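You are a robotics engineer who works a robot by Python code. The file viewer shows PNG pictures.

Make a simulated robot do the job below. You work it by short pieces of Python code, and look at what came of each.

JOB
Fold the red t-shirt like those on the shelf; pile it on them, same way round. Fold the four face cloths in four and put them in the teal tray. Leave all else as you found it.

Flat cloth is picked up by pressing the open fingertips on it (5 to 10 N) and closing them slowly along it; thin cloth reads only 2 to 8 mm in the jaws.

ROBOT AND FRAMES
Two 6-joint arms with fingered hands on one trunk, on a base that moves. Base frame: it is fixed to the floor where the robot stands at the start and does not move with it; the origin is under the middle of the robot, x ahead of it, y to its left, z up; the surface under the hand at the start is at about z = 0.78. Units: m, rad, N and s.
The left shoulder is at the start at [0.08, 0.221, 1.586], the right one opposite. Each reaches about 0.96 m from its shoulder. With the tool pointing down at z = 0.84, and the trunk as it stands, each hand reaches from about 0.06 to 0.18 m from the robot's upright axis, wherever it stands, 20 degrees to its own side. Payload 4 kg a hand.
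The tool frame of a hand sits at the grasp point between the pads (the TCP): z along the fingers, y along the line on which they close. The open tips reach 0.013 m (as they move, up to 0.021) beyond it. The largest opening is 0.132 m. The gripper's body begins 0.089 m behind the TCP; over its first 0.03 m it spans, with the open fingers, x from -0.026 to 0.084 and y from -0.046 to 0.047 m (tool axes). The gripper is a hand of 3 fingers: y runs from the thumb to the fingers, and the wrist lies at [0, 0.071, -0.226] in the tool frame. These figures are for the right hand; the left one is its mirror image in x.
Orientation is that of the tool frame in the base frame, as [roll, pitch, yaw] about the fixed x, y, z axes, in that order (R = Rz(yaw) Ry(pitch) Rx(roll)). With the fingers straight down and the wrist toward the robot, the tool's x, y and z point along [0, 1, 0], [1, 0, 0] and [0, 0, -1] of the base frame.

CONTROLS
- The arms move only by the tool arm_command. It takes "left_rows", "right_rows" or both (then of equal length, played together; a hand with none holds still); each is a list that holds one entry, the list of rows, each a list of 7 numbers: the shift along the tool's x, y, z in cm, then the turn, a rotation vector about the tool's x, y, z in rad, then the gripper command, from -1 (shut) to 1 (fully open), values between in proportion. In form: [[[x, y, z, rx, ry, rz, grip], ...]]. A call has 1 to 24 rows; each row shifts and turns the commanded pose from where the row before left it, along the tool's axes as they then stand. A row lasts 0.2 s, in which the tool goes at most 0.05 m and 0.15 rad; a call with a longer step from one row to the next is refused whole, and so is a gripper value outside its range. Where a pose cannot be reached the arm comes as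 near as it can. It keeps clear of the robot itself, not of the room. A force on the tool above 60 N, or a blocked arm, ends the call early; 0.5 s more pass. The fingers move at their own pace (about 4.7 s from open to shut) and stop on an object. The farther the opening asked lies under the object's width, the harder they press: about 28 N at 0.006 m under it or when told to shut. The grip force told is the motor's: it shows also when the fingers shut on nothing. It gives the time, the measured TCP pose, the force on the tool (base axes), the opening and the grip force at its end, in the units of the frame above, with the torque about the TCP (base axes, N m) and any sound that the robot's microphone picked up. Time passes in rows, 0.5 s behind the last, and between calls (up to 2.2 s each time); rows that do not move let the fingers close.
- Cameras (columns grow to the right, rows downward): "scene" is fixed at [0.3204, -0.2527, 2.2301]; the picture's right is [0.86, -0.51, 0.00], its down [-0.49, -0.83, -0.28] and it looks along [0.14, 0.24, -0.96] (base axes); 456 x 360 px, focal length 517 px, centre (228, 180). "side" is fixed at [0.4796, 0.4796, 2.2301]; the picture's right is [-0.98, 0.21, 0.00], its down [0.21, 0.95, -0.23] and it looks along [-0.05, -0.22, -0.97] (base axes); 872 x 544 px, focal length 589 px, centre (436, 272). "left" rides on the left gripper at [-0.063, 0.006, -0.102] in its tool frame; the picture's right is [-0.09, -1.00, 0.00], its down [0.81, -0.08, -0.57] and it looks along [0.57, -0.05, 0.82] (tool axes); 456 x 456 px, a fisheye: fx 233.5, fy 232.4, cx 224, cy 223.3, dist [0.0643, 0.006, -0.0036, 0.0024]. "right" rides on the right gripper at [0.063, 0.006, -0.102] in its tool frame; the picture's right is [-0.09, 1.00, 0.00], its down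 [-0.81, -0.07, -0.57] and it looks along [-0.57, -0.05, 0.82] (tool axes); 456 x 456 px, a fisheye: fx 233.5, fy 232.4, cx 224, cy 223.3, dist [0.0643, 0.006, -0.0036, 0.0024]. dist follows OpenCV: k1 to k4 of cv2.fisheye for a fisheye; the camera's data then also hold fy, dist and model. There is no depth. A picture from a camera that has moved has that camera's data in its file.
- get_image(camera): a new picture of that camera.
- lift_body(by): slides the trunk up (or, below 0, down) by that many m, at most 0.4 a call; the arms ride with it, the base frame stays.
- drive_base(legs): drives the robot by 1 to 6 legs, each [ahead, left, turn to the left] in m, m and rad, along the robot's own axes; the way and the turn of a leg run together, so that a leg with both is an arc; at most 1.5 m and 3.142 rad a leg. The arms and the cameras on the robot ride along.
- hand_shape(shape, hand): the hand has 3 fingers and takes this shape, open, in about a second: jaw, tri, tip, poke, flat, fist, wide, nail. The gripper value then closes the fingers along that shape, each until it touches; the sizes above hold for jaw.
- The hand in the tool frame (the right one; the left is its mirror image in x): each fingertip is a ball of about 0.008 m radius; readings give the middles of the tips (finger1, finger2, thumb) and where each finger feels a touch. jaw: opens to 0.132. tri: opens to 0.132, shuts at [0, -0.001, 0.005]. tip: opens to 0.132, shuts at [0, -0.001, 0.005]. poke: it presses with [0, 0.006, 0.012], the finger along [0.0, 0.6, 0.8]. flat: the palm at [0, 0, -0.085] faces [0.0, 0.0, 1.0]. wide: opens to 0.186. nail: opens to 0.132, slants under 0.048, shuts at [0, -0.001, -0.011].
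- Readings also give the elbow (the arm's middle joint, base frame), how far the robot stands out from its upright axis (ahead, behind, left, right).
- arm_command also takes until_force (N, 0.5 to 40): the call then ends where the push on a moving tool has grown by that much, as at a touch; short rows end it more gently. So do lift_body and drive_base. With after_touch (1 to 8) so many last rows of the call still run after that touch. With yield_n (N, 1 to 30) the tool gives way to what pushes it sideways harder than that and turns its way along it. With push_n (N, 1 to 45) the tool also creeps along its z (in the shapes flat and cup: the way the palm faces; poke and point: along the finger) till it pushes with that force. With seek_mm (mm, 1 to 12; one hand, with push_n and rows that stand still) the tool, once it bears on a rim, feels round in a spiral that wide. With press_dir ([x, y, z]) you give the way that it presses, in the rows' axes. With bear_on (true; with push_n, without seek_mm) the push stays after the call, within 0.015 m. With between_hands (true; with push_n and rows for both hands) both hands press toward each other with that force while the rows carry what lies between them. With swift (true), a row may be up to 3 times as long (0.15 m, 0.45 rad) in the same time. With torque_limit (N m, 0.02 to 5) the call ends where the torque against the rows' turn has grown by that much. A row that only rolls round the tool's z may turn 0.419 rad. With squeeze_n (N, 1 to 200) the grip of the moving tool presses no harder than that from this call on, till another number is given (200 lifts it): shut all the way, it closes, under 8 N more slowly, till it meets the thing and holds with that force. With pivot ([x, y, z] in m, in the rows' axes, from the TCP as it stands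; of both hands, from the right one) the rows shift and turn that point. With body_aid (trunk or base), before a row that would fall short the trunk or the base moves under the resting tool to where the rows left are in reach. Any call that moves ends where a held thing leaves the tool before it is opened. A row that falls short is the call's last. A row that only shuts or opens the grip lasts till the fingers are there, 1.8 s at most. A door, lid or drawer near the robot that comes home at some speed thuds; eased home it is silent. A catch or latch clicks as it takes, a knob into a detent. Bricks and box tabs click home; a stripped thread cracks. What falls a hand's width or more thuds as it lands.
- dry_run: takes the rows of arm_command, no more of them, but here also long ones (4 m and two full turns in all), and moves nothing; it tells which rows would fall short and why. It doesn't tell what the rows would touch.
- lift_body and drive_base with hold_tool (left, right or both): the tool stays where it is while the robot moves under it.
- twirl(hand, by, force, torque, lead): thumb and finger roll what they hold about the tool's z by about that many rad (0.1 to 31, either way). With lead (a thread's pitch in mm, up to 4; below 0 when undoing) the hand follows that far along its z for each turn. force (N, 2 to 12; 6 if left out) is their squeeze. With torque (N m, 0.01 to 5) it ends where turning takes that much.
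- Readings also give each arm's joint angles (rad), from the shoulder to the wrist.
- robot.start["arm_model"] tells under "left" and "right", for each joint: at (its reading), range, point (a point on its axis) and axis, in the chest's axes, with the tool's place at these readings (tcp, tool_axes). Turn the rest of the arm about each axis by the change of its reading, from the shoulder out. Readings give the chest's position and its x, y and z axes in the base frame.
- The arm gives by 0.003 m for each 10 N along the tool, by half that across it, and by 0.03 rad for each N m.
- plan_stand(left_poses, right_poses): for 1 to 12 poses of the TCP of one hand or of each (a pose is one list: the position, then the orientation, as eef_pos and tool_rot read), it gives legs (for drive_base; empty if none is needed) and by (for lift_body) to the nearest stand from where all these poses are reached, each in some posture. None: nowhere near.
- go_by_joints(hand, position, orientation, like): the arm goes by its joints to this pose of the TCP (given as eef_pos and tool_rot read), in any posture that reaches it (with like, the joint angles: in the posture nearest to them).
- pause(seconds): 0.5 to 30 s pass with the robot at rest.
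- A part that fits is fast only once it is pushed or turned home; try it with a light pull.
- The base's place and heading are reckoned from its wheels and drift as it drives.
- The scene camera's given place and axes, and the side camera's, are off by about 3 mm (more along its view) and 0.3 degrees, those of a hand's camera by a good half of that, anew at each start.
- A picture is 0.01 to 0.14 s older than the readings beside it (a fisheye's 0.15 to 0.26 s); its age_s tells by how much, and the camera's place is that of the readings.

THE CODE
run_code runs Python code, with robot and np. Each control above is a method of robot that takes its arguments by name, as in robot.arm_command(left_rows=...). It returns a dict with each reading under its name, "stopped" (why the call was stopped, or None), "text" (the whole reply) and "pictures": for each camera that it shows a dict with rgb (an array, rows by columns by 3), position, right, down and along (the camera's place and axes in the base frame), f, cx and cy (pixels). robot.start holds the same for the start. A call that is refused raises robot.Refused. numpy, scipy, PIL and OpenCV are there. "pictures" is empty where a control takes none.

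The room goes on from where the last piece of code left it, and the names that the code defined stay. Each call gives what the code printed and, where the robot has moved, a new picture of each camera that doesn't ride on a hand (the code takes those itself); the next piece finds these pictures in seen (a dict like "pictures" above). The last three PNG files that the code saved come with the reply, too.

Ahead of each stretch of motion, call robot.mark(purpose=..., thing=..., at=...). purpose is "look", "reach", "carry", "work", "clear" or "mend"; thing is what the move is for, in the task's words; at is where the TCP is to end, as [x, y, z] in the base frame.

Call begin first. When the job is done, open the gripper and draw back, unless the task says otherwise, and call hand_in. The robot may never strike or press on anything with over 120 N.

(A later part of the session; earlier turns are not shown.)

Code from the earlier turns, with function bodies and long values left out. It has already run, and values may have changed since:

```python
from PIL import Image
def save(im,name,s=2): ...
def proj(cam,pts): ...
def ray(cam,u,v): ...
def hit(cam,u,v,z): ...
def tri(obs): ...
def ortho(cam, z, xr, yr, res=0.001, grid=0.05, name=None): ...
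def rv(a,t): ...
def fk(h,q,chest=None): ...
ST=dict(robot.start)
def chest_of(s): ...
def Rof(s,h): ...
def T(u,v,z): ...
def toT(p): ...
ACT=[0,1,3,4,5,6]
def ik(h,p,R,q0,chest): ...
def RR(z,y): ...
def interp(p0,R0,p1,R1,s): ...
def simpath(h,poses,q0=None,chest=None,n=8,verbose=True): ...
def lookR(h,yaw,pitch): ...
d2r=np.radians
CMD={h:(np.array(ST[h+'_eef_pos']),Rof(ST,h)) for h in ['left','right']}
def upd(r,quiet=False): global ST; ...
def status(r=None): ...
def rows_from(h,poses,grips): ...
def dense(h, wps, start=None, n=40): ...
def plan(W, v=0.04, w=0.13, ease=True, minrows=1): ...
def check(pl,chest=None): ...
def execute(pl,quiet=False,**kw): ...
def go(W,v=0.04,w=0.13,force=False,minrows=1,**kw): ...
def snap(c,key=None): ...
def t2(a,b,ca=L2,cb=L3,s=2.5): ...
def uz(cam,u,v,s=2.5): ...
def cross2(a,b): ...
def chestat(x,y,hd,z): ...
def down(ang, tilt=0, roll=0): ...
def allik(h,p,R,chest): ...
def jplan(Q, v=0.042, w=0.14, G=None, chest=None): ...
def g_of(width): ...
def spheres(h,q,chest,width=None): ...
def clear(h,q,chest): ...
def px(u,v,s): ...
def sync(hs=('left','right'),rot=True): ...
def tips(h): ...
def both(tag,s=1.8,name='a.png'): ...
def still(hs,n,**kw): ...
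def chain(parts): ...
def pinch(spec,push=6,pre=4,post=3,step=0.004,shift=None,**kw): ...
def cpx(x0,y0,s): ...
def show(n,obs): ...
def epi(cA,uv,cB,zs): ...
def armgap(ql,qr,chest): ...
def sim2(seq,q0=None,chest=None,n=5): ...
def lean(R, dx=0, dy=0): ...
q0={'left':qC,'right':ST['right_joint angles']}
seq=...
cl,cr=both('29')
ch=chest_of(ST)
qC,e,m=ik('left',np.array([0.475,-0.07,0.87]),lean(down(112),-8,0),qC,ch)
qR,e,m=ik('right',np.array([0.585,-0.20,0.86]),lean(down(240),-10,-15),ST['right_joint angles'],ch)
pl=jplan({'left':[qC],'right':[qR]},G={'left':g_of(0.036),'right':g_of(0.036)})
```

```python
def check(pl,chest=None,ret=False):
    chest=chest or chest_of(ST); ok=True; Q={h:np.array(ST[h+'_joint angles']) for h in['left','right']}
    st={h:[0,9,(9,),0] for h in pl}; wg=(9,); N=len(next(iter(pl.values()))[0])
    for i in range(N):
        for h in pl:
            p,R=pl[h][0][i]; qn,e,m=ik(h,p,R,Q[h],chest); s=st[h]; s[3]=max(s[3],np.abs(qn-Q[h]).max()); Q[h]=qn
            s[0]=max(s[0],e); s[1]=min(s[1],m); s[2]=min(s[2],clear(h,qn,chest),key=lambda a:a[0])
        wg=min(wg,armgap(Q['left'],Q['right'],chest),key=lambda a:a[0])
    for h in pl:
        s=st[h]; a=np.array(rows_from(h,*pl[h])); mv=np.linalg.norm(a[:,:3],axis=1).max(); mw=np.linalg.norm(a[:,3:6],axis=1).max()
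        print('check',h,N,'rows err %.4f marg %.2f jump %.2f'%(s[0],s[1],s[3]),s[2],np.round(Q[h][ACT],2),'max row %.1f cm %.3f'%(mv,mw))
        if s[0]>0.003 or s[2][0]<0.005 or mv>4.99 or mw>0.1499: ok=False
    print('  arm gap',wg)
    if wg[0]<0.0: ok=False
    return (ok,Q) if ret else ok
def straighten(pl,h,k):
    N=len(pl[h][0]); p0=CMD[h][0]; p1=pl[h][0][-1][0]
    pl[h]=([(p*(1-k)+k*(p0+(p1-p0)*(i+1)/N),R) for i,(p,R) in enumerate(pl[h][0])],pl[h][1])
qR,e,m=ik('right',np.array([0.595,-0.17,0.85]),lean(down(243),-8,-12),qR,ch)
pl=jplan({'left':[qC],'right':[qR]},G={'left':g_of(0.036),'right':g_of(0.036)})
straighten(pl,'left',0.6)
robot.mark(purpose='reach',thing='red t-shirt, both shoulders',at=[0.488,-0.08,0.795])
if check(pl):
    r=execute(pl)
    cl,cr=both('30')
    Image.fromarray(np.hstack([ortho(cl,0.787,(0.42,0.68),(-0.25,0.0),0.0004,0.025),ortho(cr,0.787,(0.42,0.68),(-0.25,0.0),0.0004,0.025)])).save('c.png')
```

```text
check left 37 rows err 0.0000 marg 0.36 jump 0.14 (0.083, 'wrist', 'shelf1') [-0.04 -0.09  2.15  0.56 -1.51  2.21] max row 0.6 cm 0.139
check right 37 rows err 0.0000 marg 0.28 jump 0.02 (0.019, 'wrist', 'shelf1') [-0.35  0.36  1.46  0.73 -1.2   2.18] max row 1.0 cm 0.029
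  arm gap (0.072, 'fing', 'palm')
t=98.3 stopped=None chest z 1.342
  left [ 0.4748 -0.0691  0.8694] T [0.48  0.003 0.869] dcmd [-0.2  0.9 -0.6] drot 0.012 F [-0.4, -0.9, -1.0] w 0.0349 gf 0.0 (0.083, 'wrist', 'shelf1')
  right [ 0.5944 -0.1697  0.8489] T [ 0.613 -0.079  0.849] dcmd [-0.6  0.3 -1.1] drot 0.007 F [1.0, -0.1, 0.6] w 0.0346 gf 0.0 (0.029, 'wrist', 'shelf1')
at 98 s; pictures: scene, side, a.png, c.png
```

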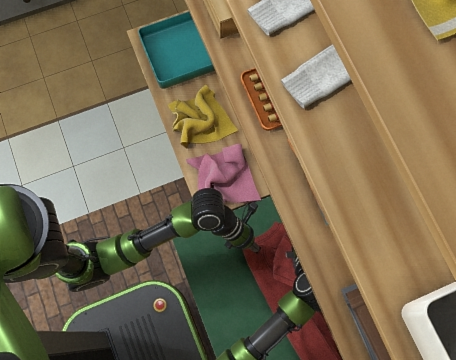

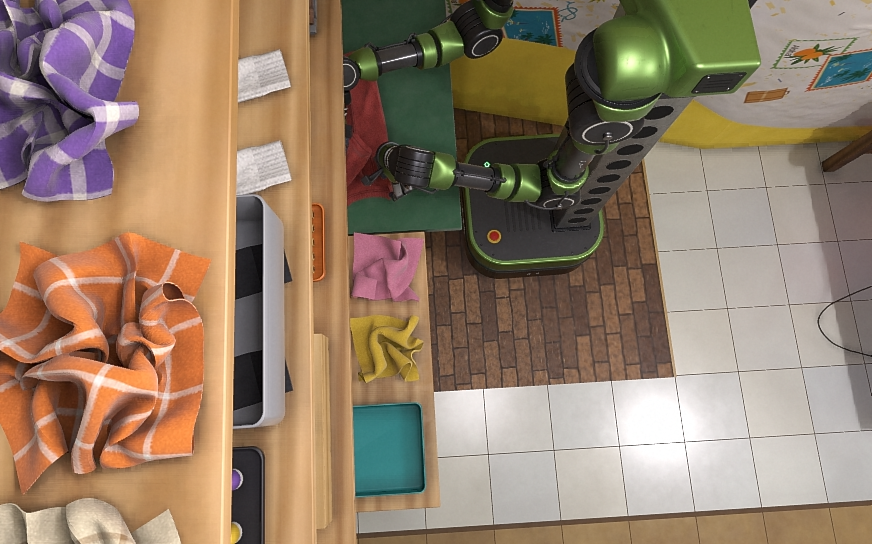

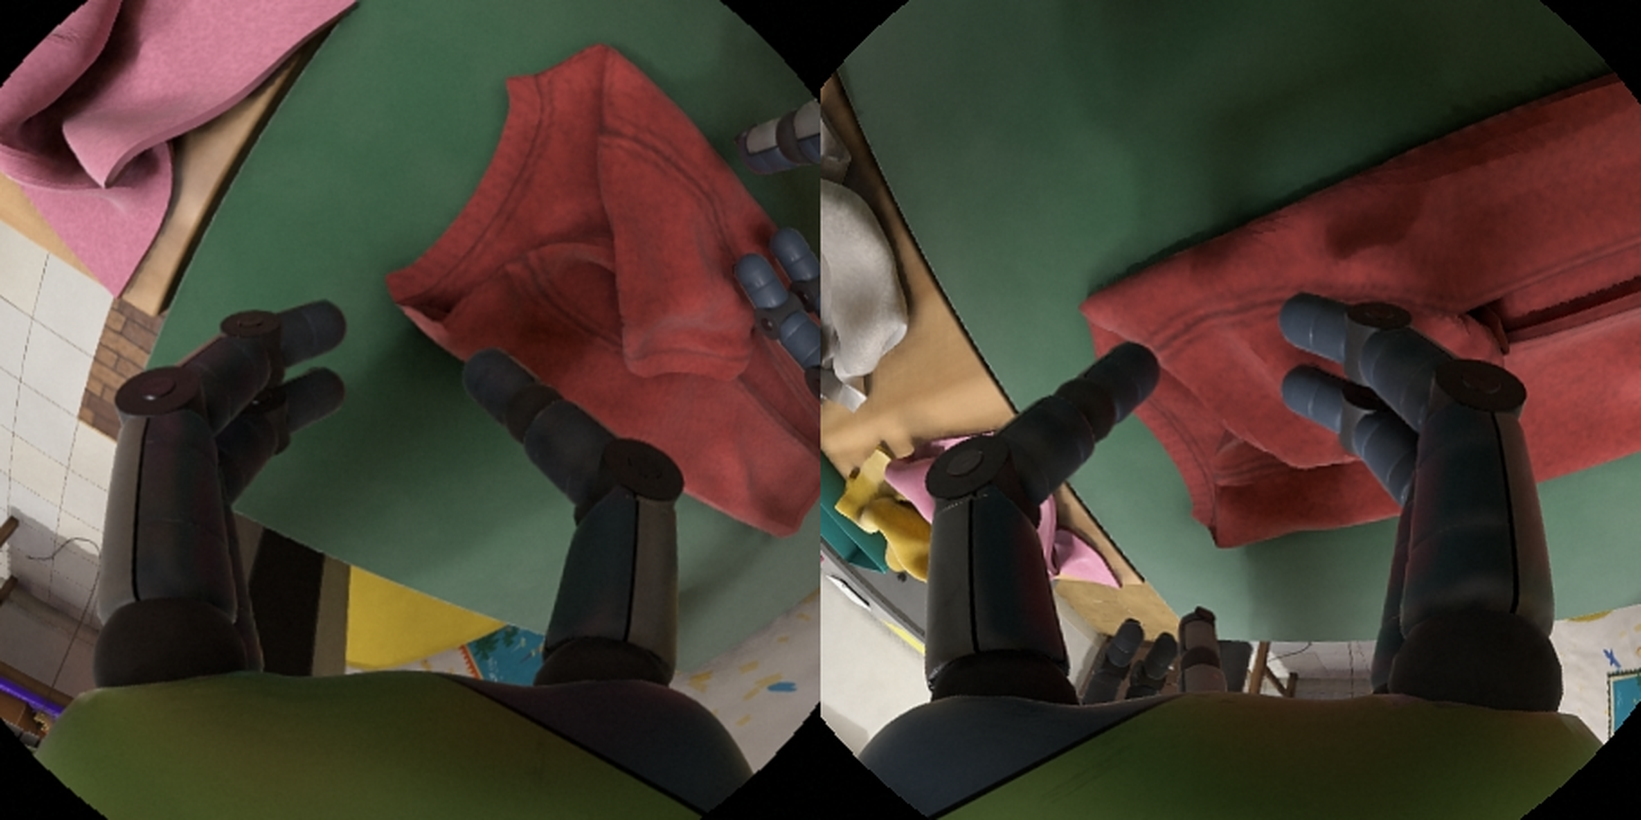

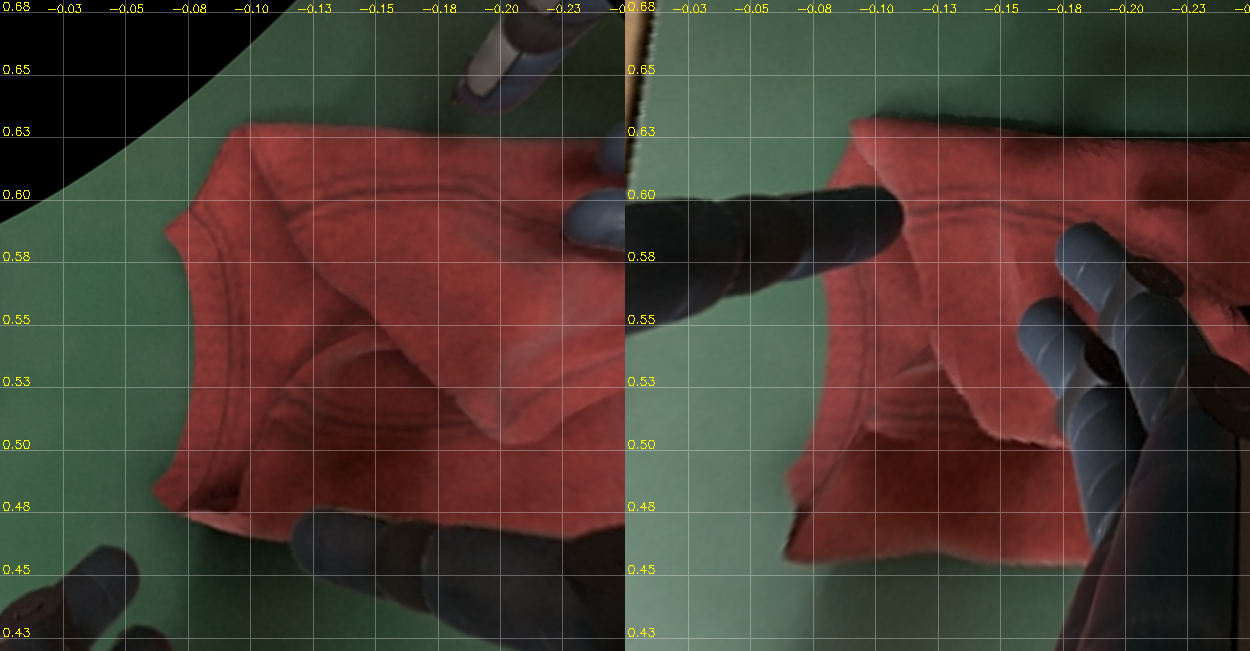

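```python
sync()
RL=down(108,roll=2); RRt=down(252,roll=-4)
pl=plan({'left':[([0.484,-0.079,0.83],RL),([0.484,-0.079,0.806],RL)],'right':[([0.611,-0.104,0.83],RRt),([0.611,-0.103,0.805],RRt)]},v=0.025)
ok=check(pl)
r=robot.dry_run(left_rows=[rows_from('left',*pl['left'])],right_rows=[rows_from('right',*pl['right'])]); print(r['text'])
if ok and r['text'].startswith('every row'):
    r=execute(pl); print(tips('left'),tips('right'))
    cl,cr=both('31')
    Image.fromarray(np.hstack([ortho(cl,0.787,(0.42,0.68),(-0.25,0.0),0.0004,0.025),ortho(cr,0.787,(0.42,0.68),(-0.25,0.0),0.0004,0.025)])).save('c.png')
```

```text
check left 5 rows err 0.0000 marg 0.45 jump 0.07 (0.068, 'wrist', 'shelf1') [-0.02 -0.03  1.9   0.64 -1.5   2.12] max row 1.9 cm 0.050
check right 5 rows err 0.0000 marg 0.74 jump 0.17 (0.021, 'wrist', 'shelf1') [-0.53  0.65  0.93  0.5  -1.19  2.18] max row 2.4 cm 0.117
  arm gap (0.022, 'cam', 'palm')
every row is in reach
left fingertips at the last pose, as now bent (base frame): [[0.488, -0.051, 0.8], [0.465, -0.058, 0.8], [0.492, -0.105, 0.804]]
right fingertips at the last pose, as now bent (base frame): [[0.615, -0.131, 0.801], [0.592, -0.123, 0.802], [0.619, -0.078, 0.799]]
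t=100.6 stopped=None chest z 1.342
  left [ 0.484  -0.0795  0.8073] T [ 0.49  -0.006  0.807] dcmd [ 0.  -0.5  1.3] drot 0.006 F [-0.8, -0.2, -0.3] w 0.0349 gf 0.1 (0.085, 'wrist', 'shelf1')
  right [ 0.6109 -0.103   0.8052] T [ 0.619 -0.01   0.805] dcmd [-0.1  0.   0.2] drot 0.004 F [-0.4, 0.4, 0.1] w 0.0346 gf 0.0 (0.045, 'wrist', 'shelf1')
[[ 0.48812235 -0.05153963  0.80075524]
 [ 0.46463184 -0.05883984  0.80007489]
 [ 0.49178104 -0.10486439  0.80401469]] [[ 0.6144756  -0.1310523   0.80055527]
 [ 0.59158458 -0.12383367  0.80109603]
 [ 0.61947214 -0.07811295  0.79890291]]
at 101 s; pictures: scene, side, a.png, c.png
```

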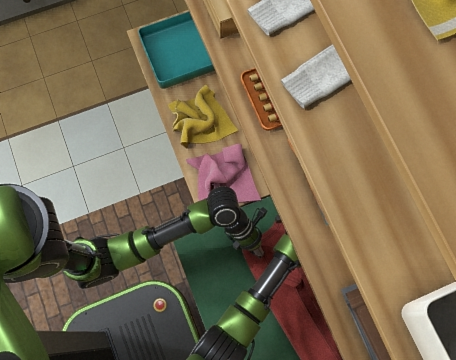

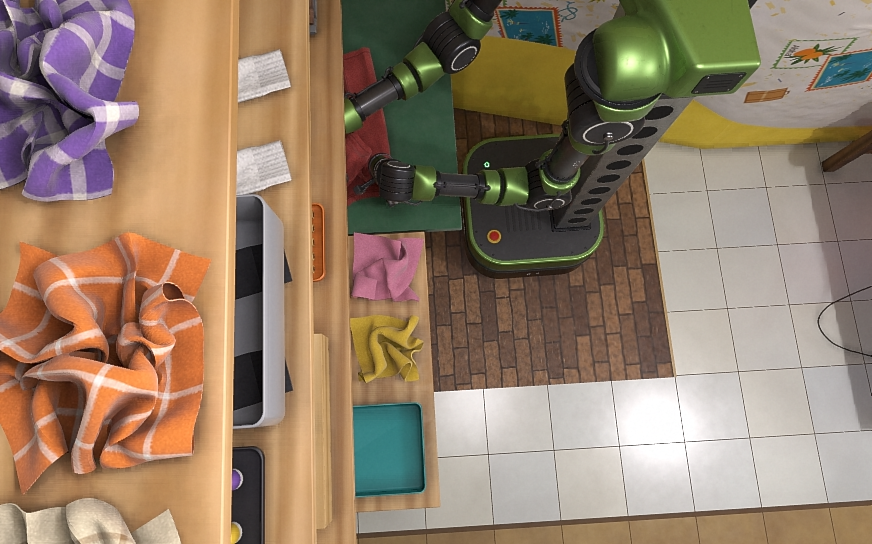

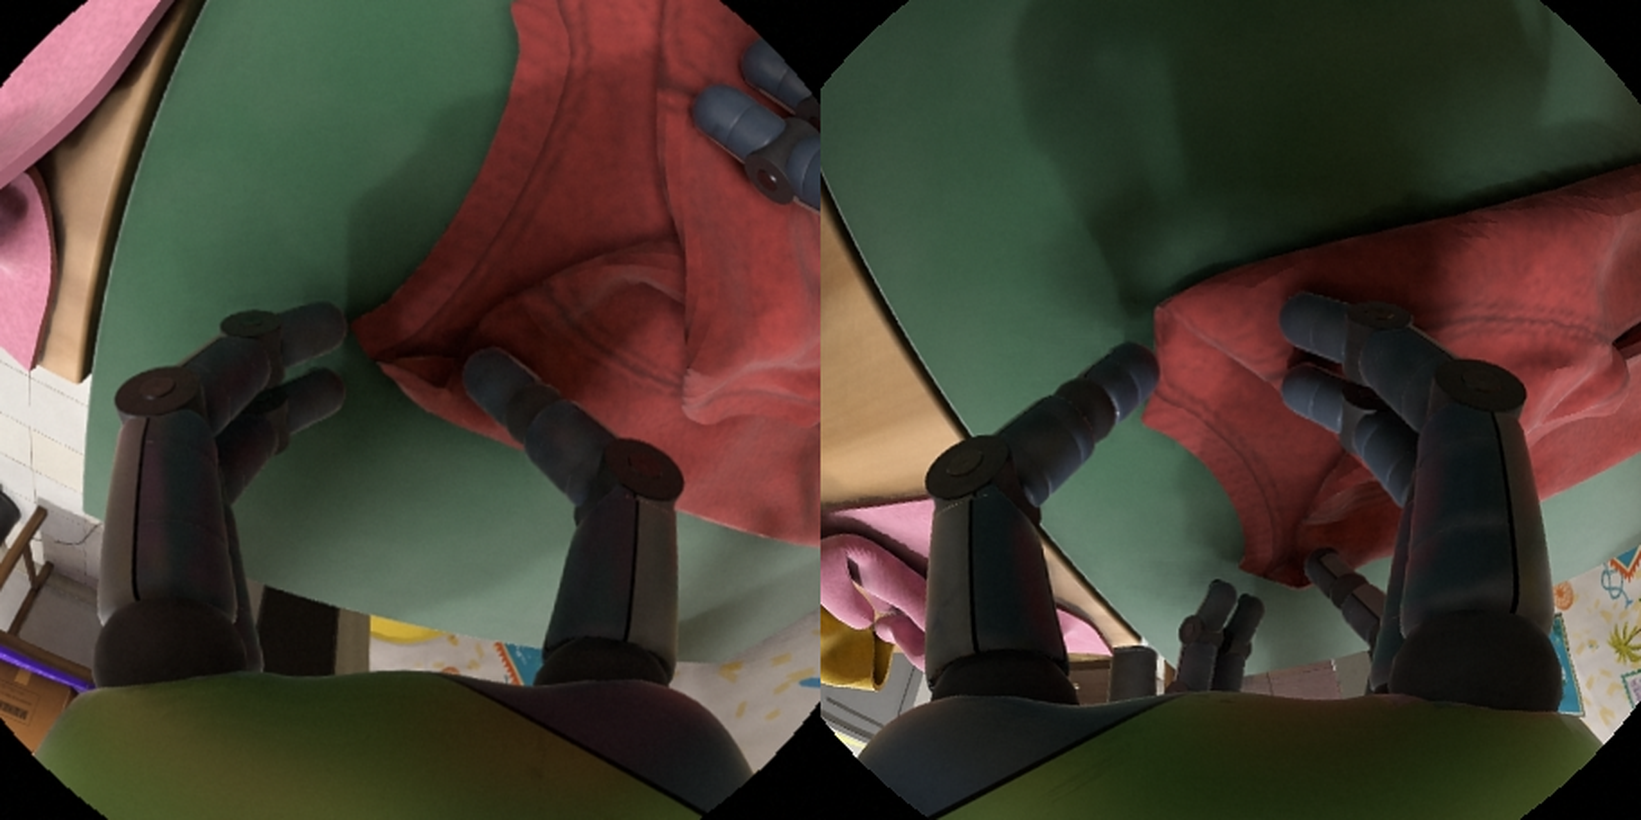

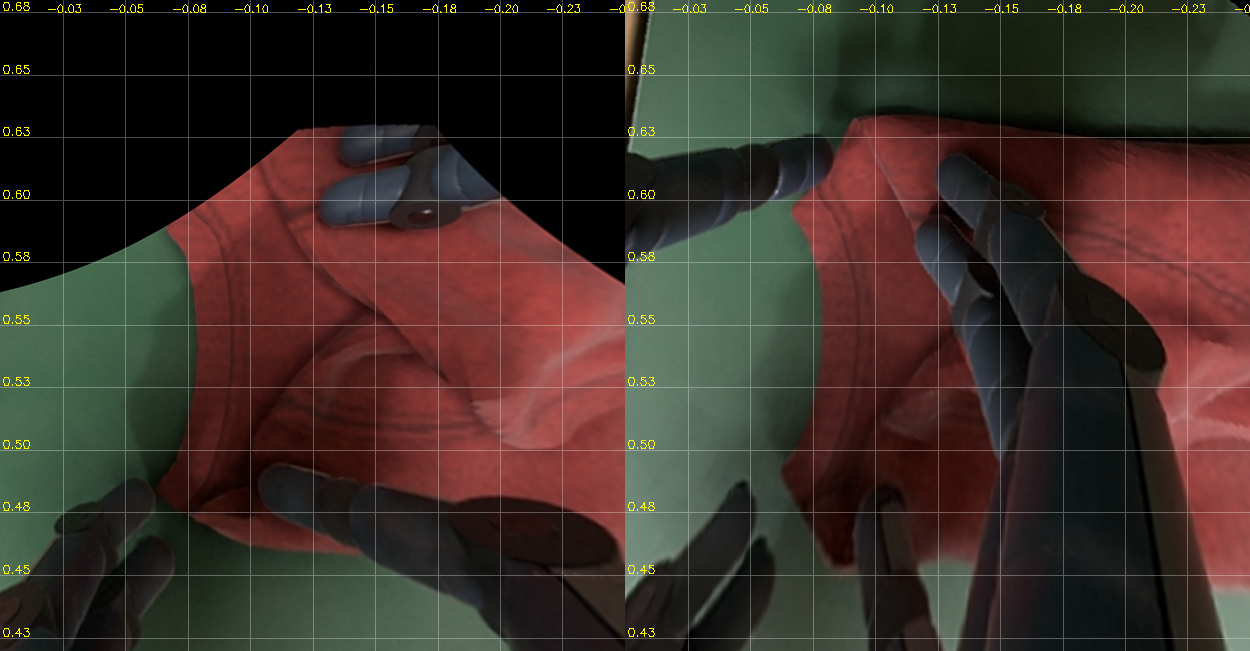

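```python
sync()
robot.mark(purpose='work',thing='red t-shirt, fold in half, collar over the hem',at=[0.475,-0.468,0.815])
r=pinch({'left':-1,'right':1},push=6.5,pre=6,shift={'left':[0.002,-0.003,0],'right':[0,0.001,0]})
both('32',name='b.png')
if ST['left_gripper_width']>0.005 and ST['right_gripper_width']>0.005:
    pL=CMD['left'][0]; pR=CMD['right'][0]
    r=go({'left':[(pL+[0,-0.02,0.04],lean(down(102),-8,0))],'right':[(pR+[0,-0.02,0.04],lean(down(256),-2,-10))]},v=0.014)
    cl,cr=both('33')
```

```text
t=104.3 stopped=None chest z 1.342
  left [ 0.4904 -0.0961  0.7939] T [ 0.499 -0.022  0.794] dcmd [0. 0. 0.] drot 0.002 F [-1.5, 3.2, 6.8] w 0.0079 gf 27.4 (0.085, 'palm', 'table')
  right [ 0.607  -0.1152  0.7937] T [ 0.617 -0.023  0.794] dcmd [0. 0. 0.] drot 0.007 F [0.6, 3.7, 6.5] w 0.0072 gf 28.3 (0.056, 'wrist', 'shelf1')
left [[-0.0125, 0.0018, 0.001], [0.0123, 0.01, 0.0044], [-0.0002, -0.0026, -0.0013]]
right [[0.012, 0.008, 0.0041], [-0.0123, 0.0014, 0.0008], [0.0002, -0.003, -0.0012]]
check left 5 rows err 0.0000 marg 0.54 jump 0.03 (0.072, 'wrist', 'shelf1') [-0.15 -0.03  1.97  0.57 -1.47  2.09] max row 1.1 cm 0.041
check right 5 rows err 0.0000 marg 0.71 jump 0.07 (0.038, 'wrist', 'shelf1') [-0.39  0.52  1.19  0.78 -1.29  2.01] max row 1.1 cm 0.065
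  arm gap (0.011, 'cam', 'palm')
t=106.0 stopped=None chest z 1.342
  left [ 0.4909 -0.1173  0.8317] T [ 0.503 -0.043  0.832] dcmd [ 0.5 -1.2 -2.2] drot 0.004 F [-0.4, -0.7, -1.3] w 0.0061 gf 27.8 (0.073, 'wrist', 'shelf1')
  right [ 0.6054 -0.138   0.8303] T [ 0.619 -0.046  0.83 ] dcmd [-1.6 -2.8 -3.4] drot 0.006 F [0.8, 0.0, 0.4] w 0.0032 gf 27.9 (0.041, 'wrist', 'shelf1')
at 106 s; pictures: scene, side, b.png, a.png
```

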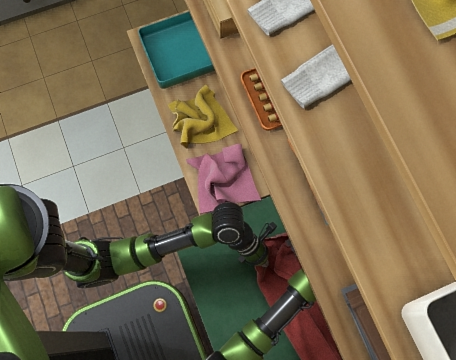

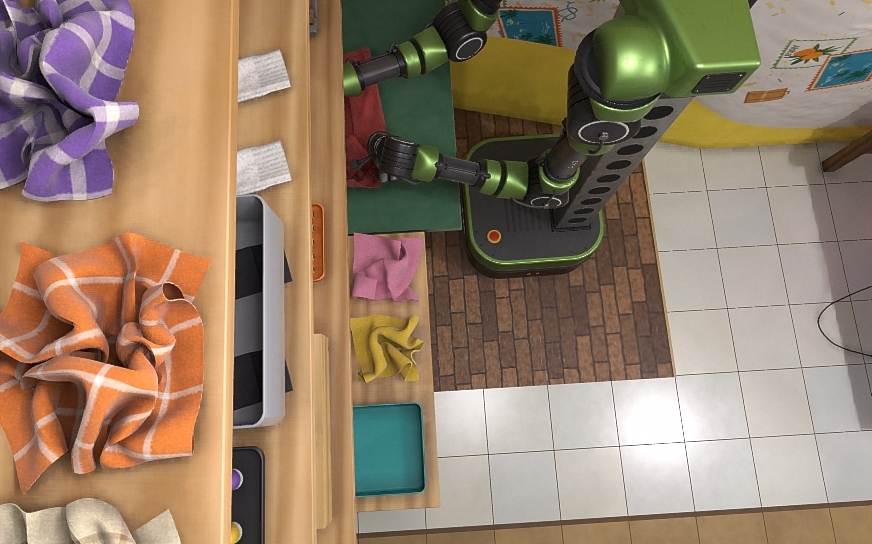

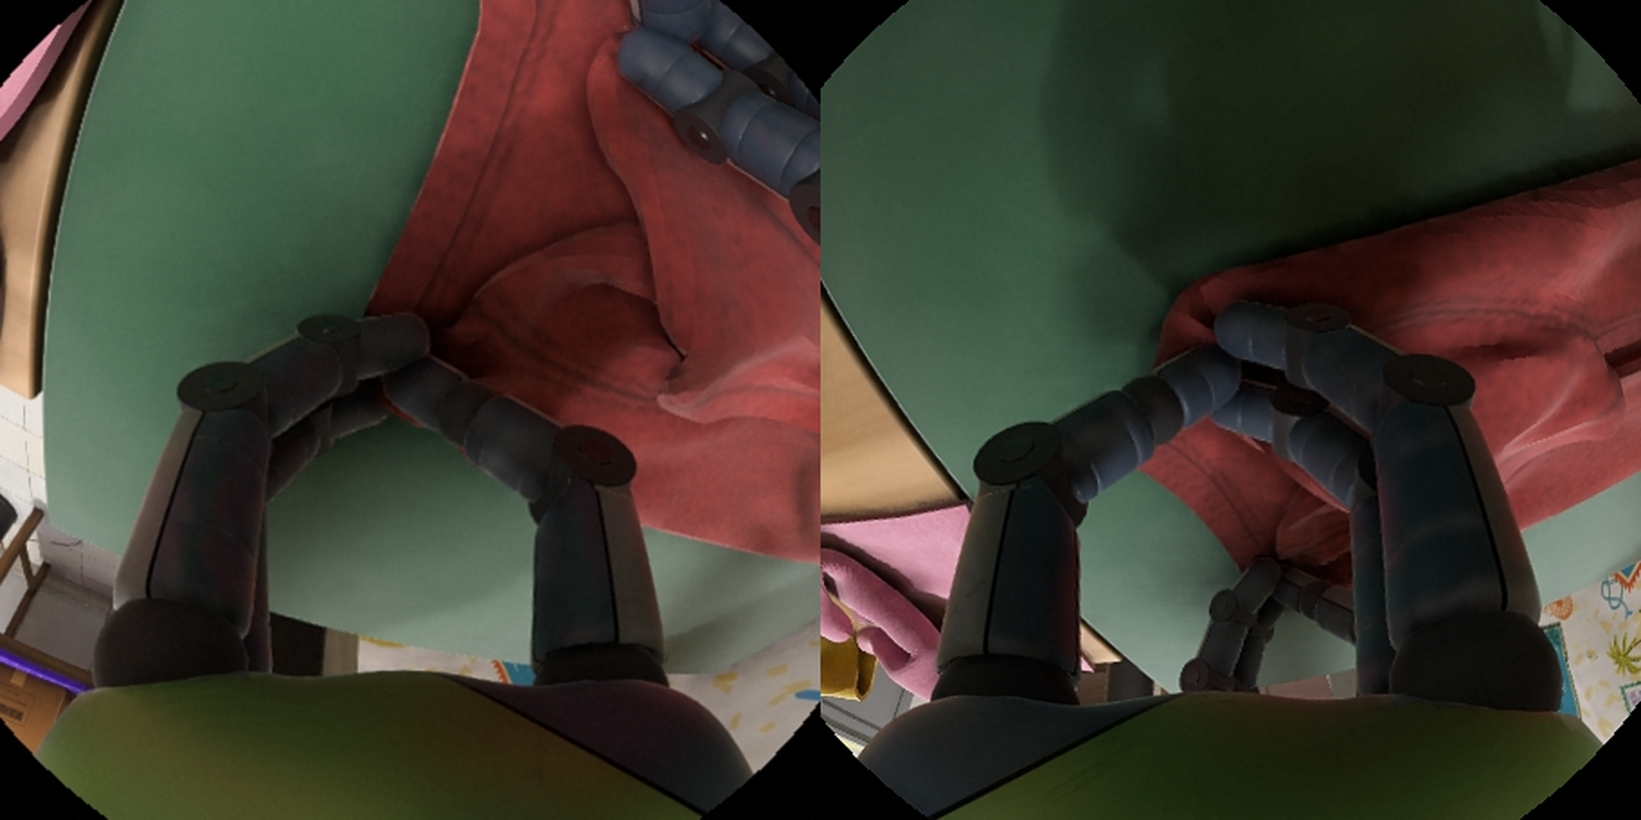

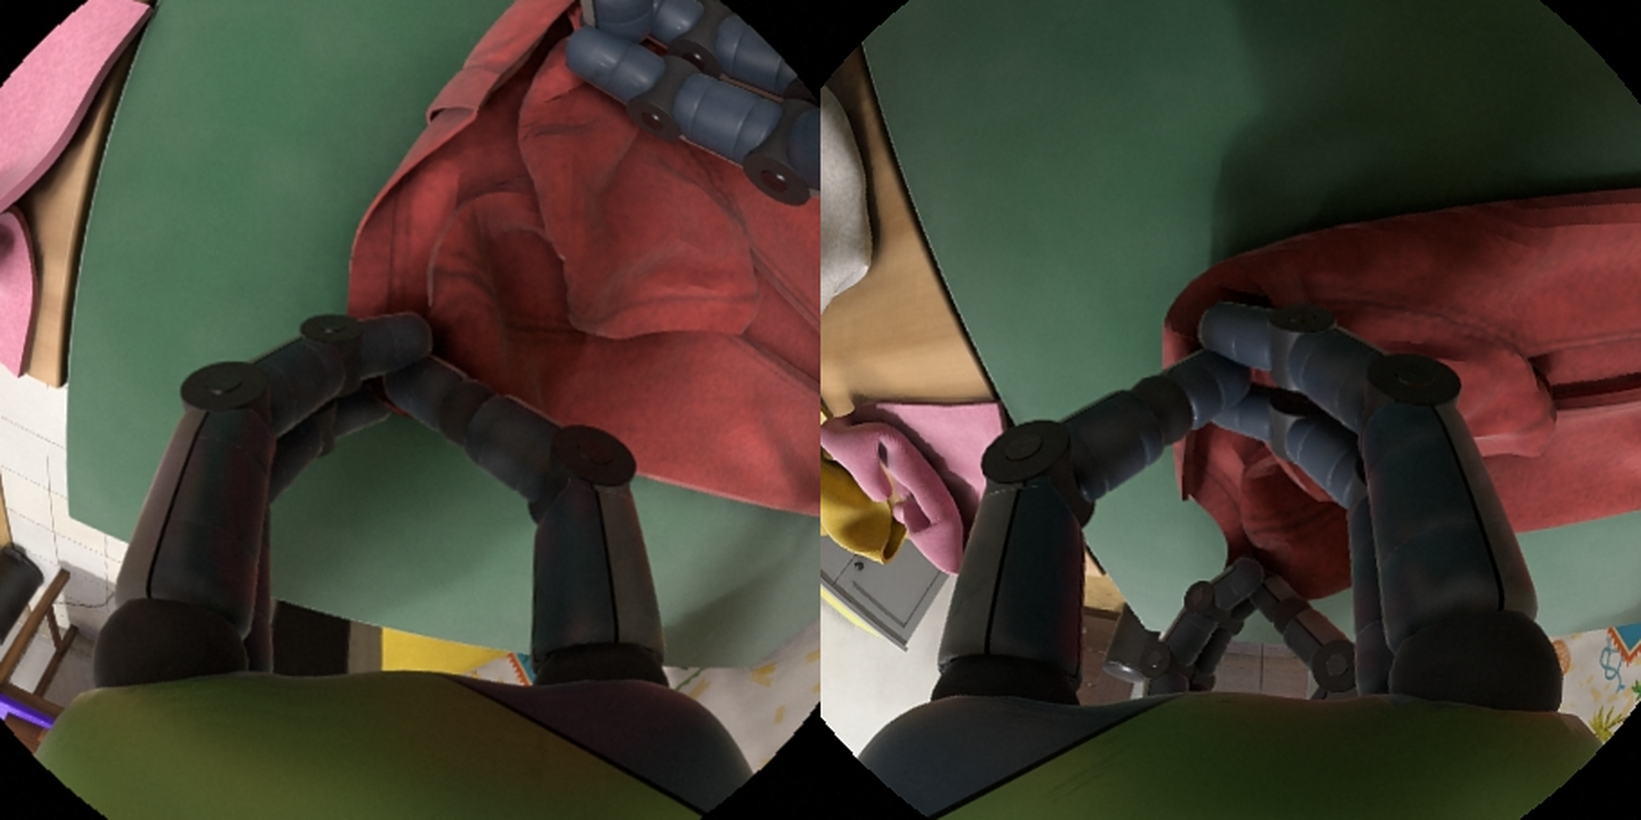

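```python
sync()
r=go({'left':[([0.490,-0.17,0.866],lean(down(96),-15,0)),([0.486,-0.285,0.888],lean(down(90),-20,5)),([0.482,-0.38,0.868],lean(down(90),-12,5)),([0.480,-0.425,0.845],lean(down(90),-8,6))],
      'right':[([0.604,-0.185,0.866],lean(down(262),-2,-21)),([0.600,-0.29,0.888],lean(down(268),0,-30)),([0.596,-0.375,0.868],lean(down(270),0,-28)),([0.594,-0.417,0.845],lean(down(270),0,-25))]},v=0.022)
cl,cr=both('34')
D=snap('side');S=snap('scene')
Image.fromarray(np.hstack([ortho(cl,0.79,(0.38,0.72),(-0.6,-0.15),0.0006,0.05),ortho(cr,0.79,(0.38,0.72),(-0.6,-0.15),0.0006,0.05)])).save('c.png')
```

```text
check left 16 rows err 0.0000 marg 0.54 jump 0.09 (0.033, 'wrist', 'shelf1') [-0.69  0.39  1.43  0.47 -1.16  2.3 ] max row 2.2 cm 0.057
check right 16 rows err 0.0000 marg 0.13 jump 0.09 (0.03, 'wrist', 'shelf1') [ 0.2   0.61  0.97  1.12 -1.87  1.43] max row 2.1 cm 0.075
  arm gap (0.024, 'cam', 'palm')
t=110.5 stopped=None chest z 1.342
  left [ 0.4807 -0.4251  0.8455] T [ 0.539 -0.348  0.846] dcmd [ 0.7 -0.1  0.5] drot 0.007 F [-1.0, -0.8, -1.4] w 0.0061 gf 27.9 (0.038, 'wrist', 'shelf1')
  right [ 0.5941 -0.4184  0.8454] T [ 0.65  -0.325  0.845] dcmd [ 0.1 -1.4  0.4] drot 0.003 F [1.0, -0.5, 1.7] w 0.0007 gf 27.7 (0.06, 'wrist', 'shelf1')
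at 111 s; pictures: scene, side, a.png, c.png
```

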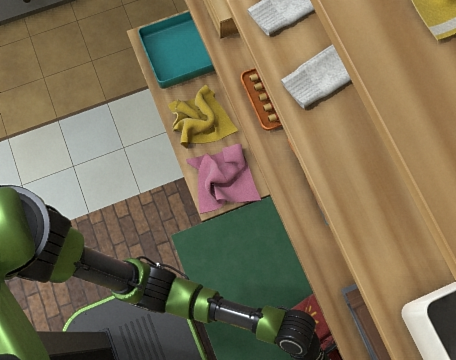

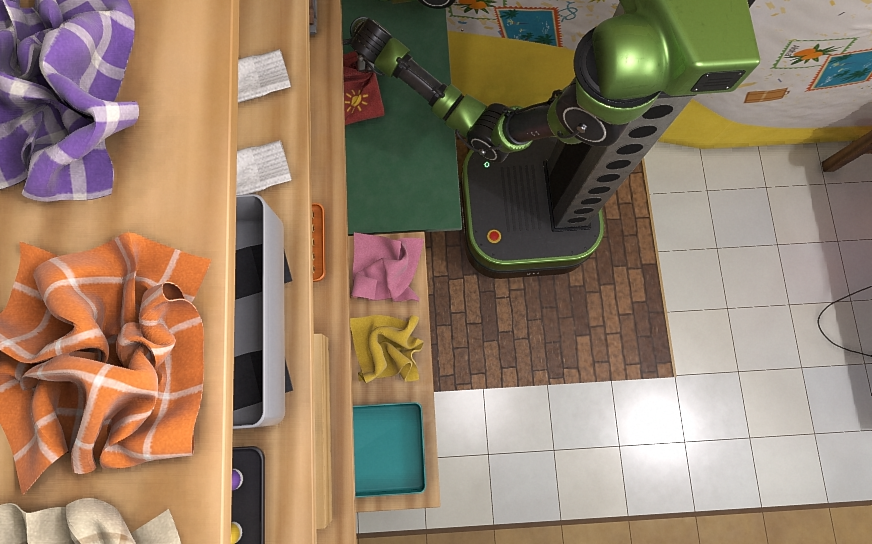

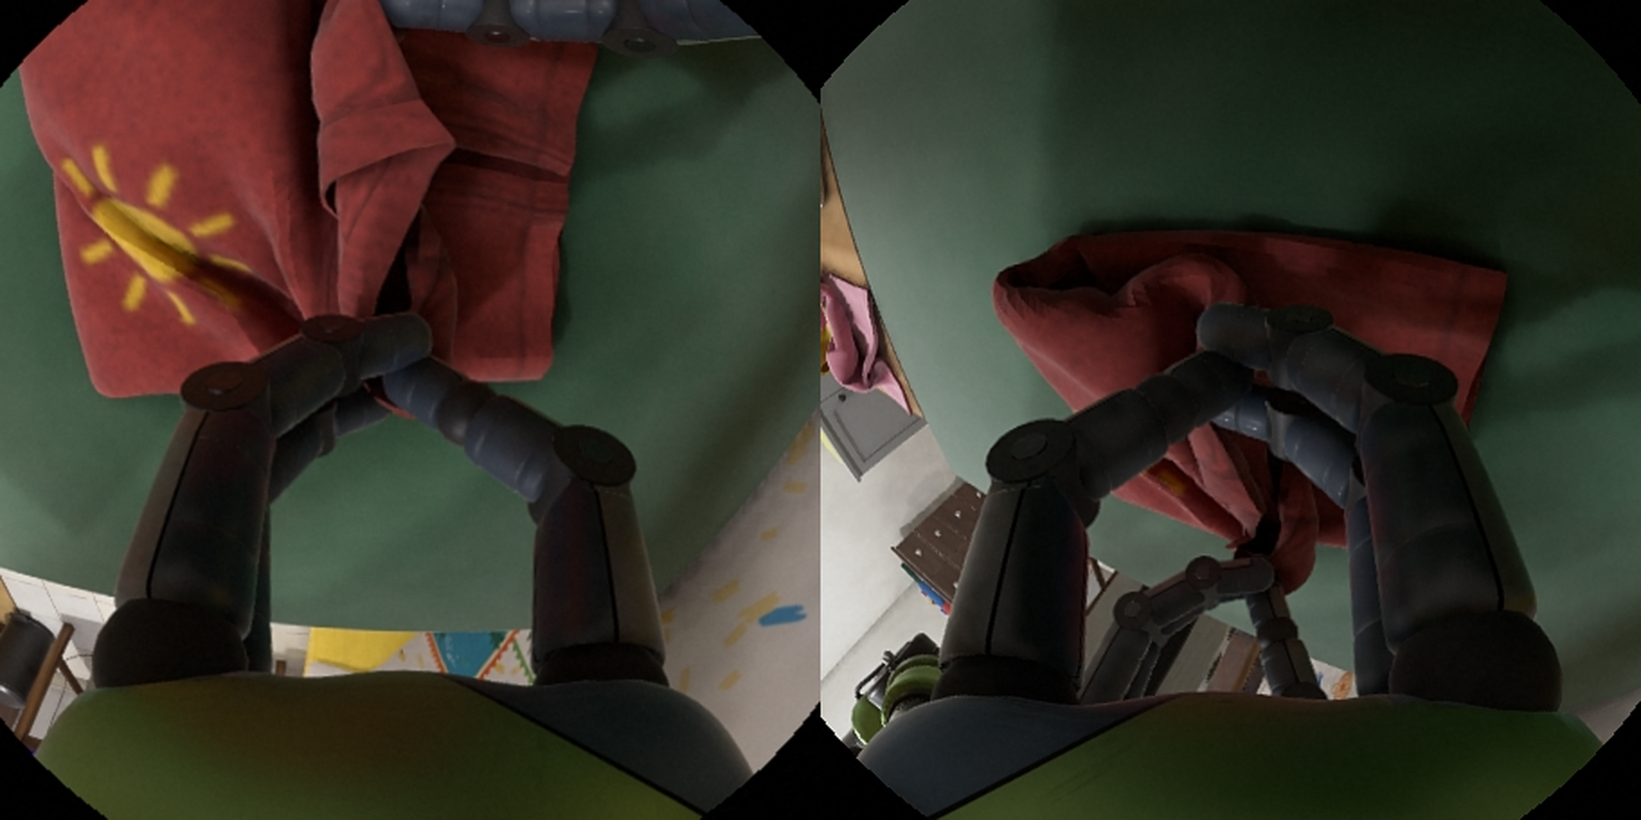

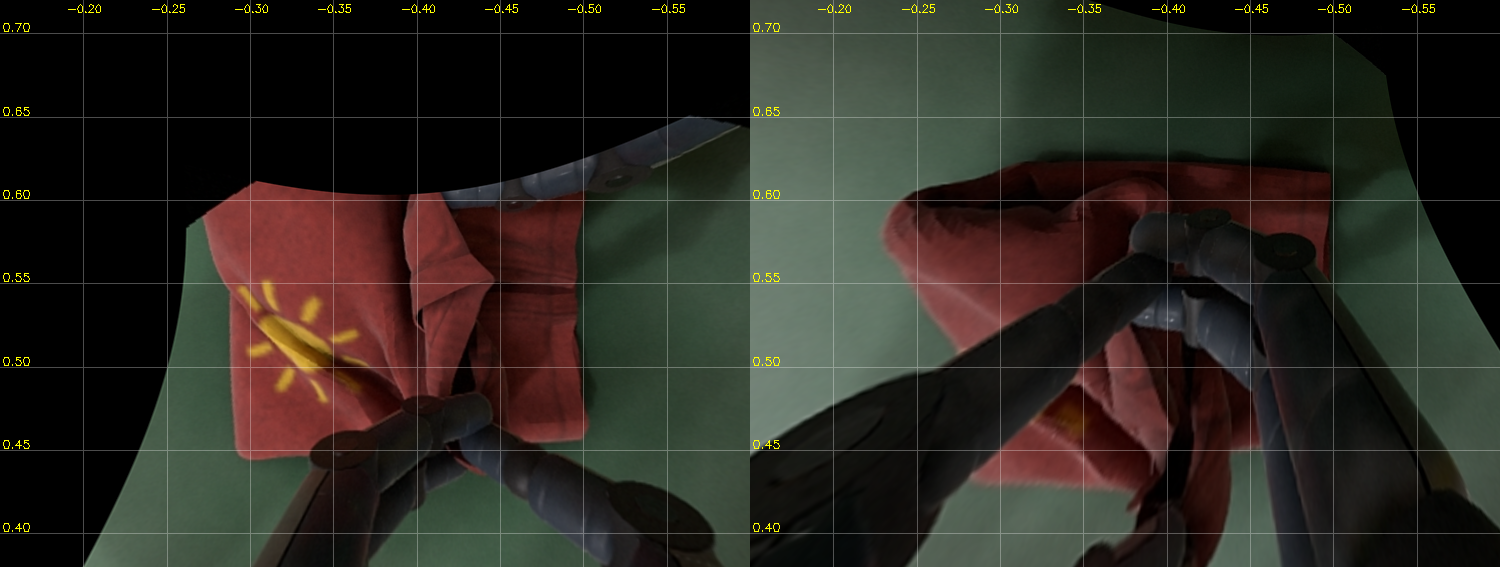

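```python
save(cl['rgb'][0:240,0:340],'a.png',4)
save(cr['rgb'][110:350,80:400],'b.png',4)
save(np.hstack([D['rgb'][20:130,335:415],S['rgb'][250:360,265:345]]),'c.png',8)
```

```text
at 111 s; pictures: a.png, b.png, c.png
```

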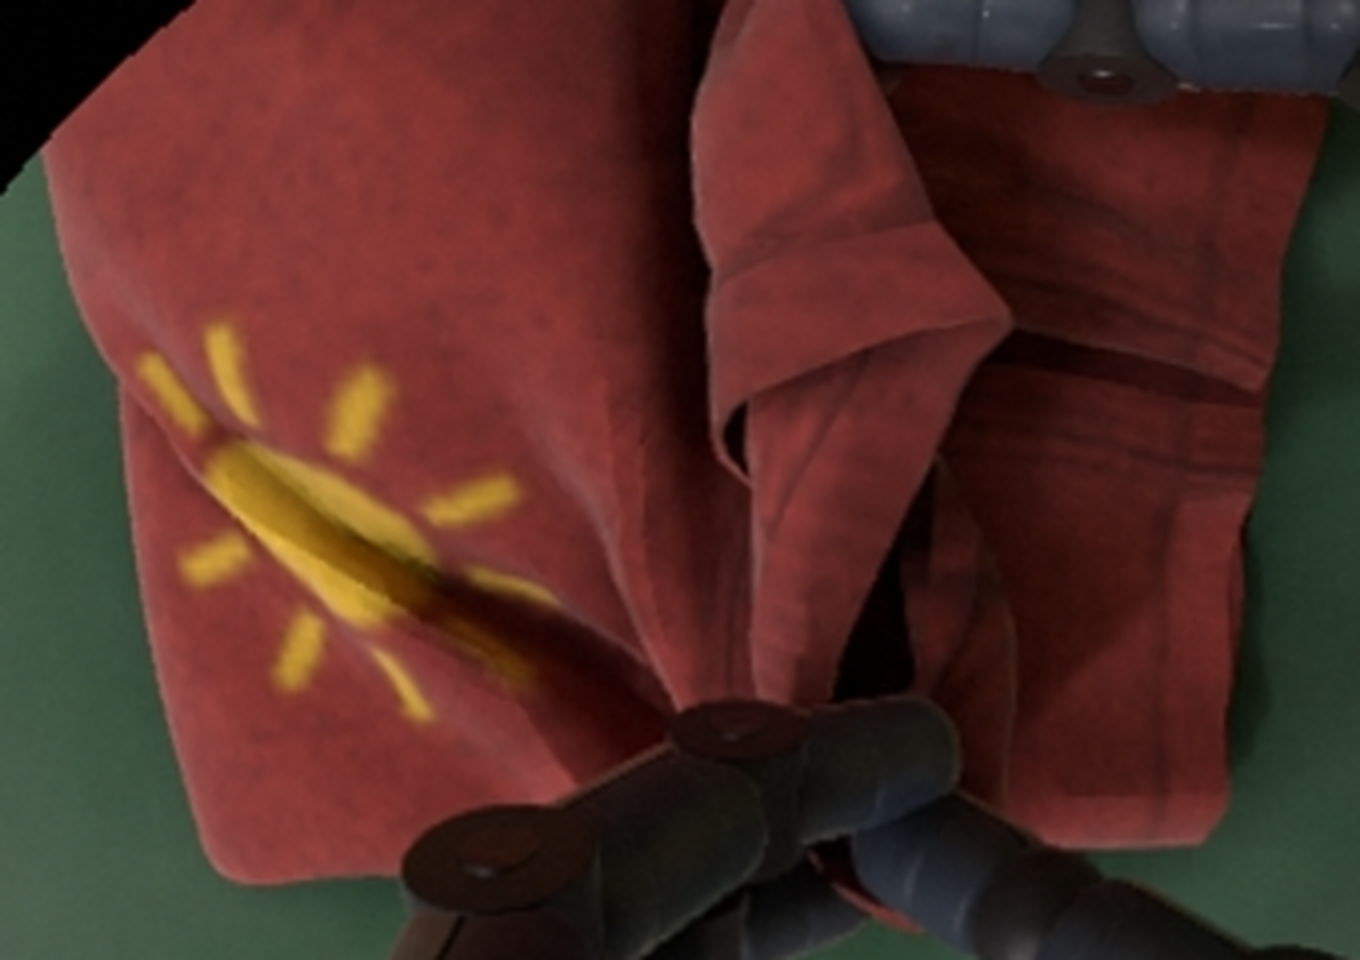

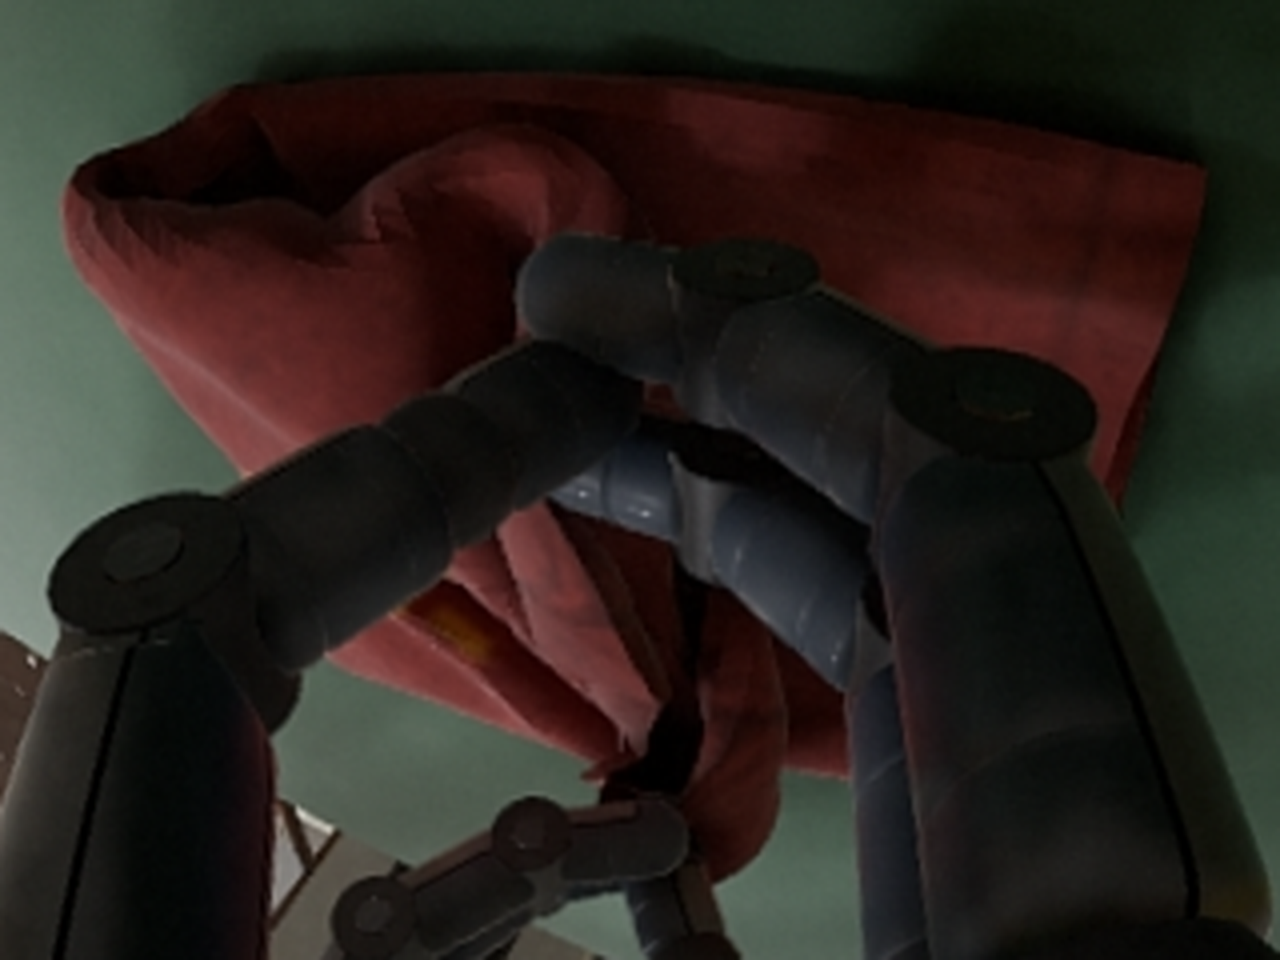

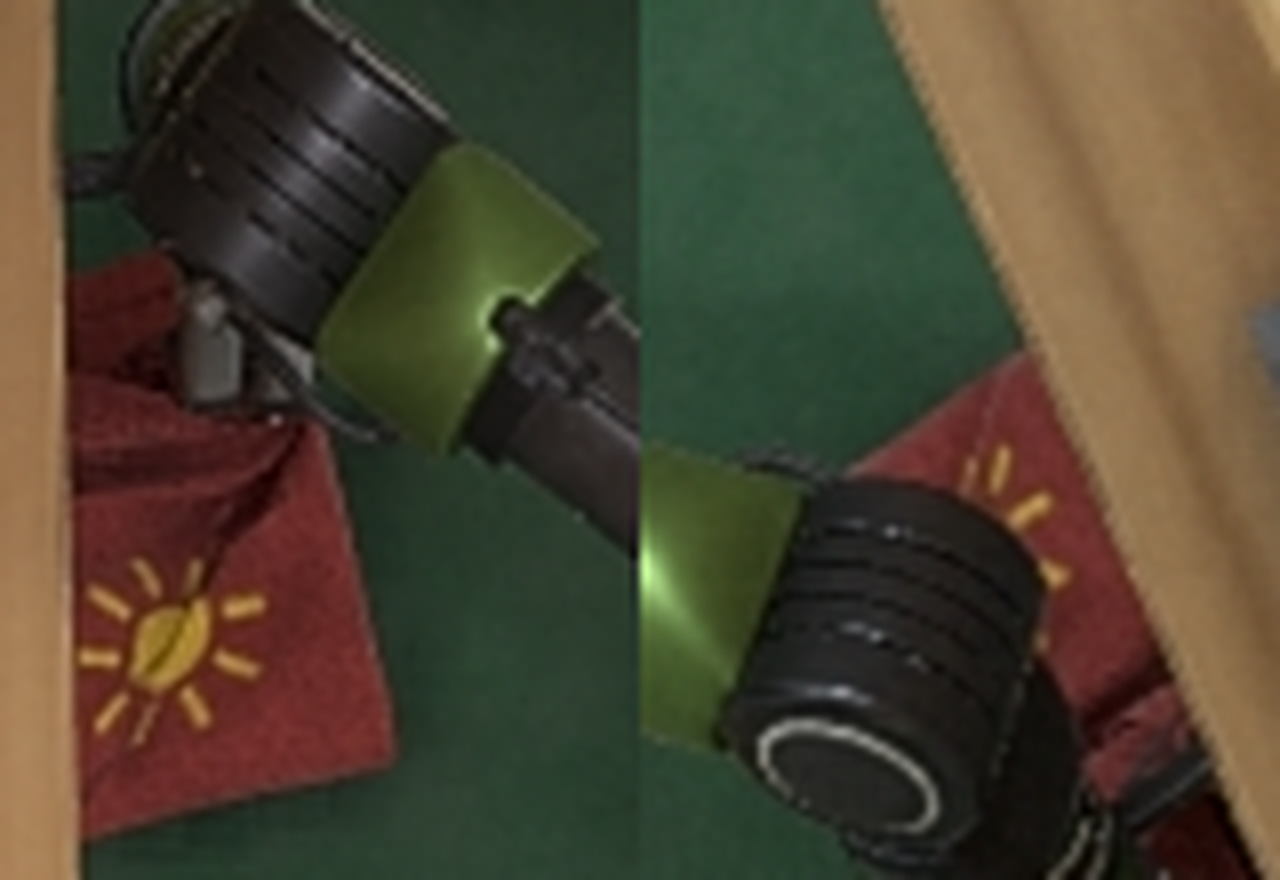

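```python
sync()
r=go({'left':[([0.479,-0.447,0.830],lean(down(90),-6,7)),([0.477,-0.464,0.813],lean(down(90),-5,8))],
      'right':[([0.597,-0.450,0.834],lean(down(270),0,-22)),([0.600,-0.476,0.818],lean(down(270),0,-18))]},v=0.014)
cl,cr=both('35')
Image.fromarray(np.hstack([ortho(cl,0.795,(0.38,0.72),(-0.6,-0.15),0.0006,0.05),ortho(cr,0.795,(0.38,0.72),(-0.6,-0.15),0.0006,0.05)])).save('c.png')
```

```text
check left 6 rows err 0.0000 marg 0.71 jump 0.05 (0.039, 'wrist', 'shelf1') [-0.72  0.47  1.22  0.54 -1.03  2.26] max row 1.0 cm 0.016
check right 6 rows err 0.0000 marg 0.13 jump 0.04 (0.061, 'wrist', 'shelf1') [ 0.25  0.68  0.81  0.96 -1.85  1.29] max row 1.3 cm 0.029
  arm gap (0.026, 'cam', 'palm')
t=115.1 stopped=None chest z 1.342
  left [ 0.4764 -0.4637  0.8126] T [ 0.54  -0.387  0.813] dcmd [-0.6  0.3 -0.4] drot 0.004 F [-0.5, 0.0, 0.8] w 0.0061 gf 27.7 (0.062, 'wrist', 'shelf1')
  right [ 0.6005 -0.4753  0.8183] T [ 0.665 -0.38   0.818] dcmd [0.5 0.7 0.3] drot 0.002 F [1.2, -0.3, 1.3] w 0.0007 gf 27.9 (0.069, 'wrist', 'shelf1')
at 115 s; pictures: scene, side, a.png, c.png
```

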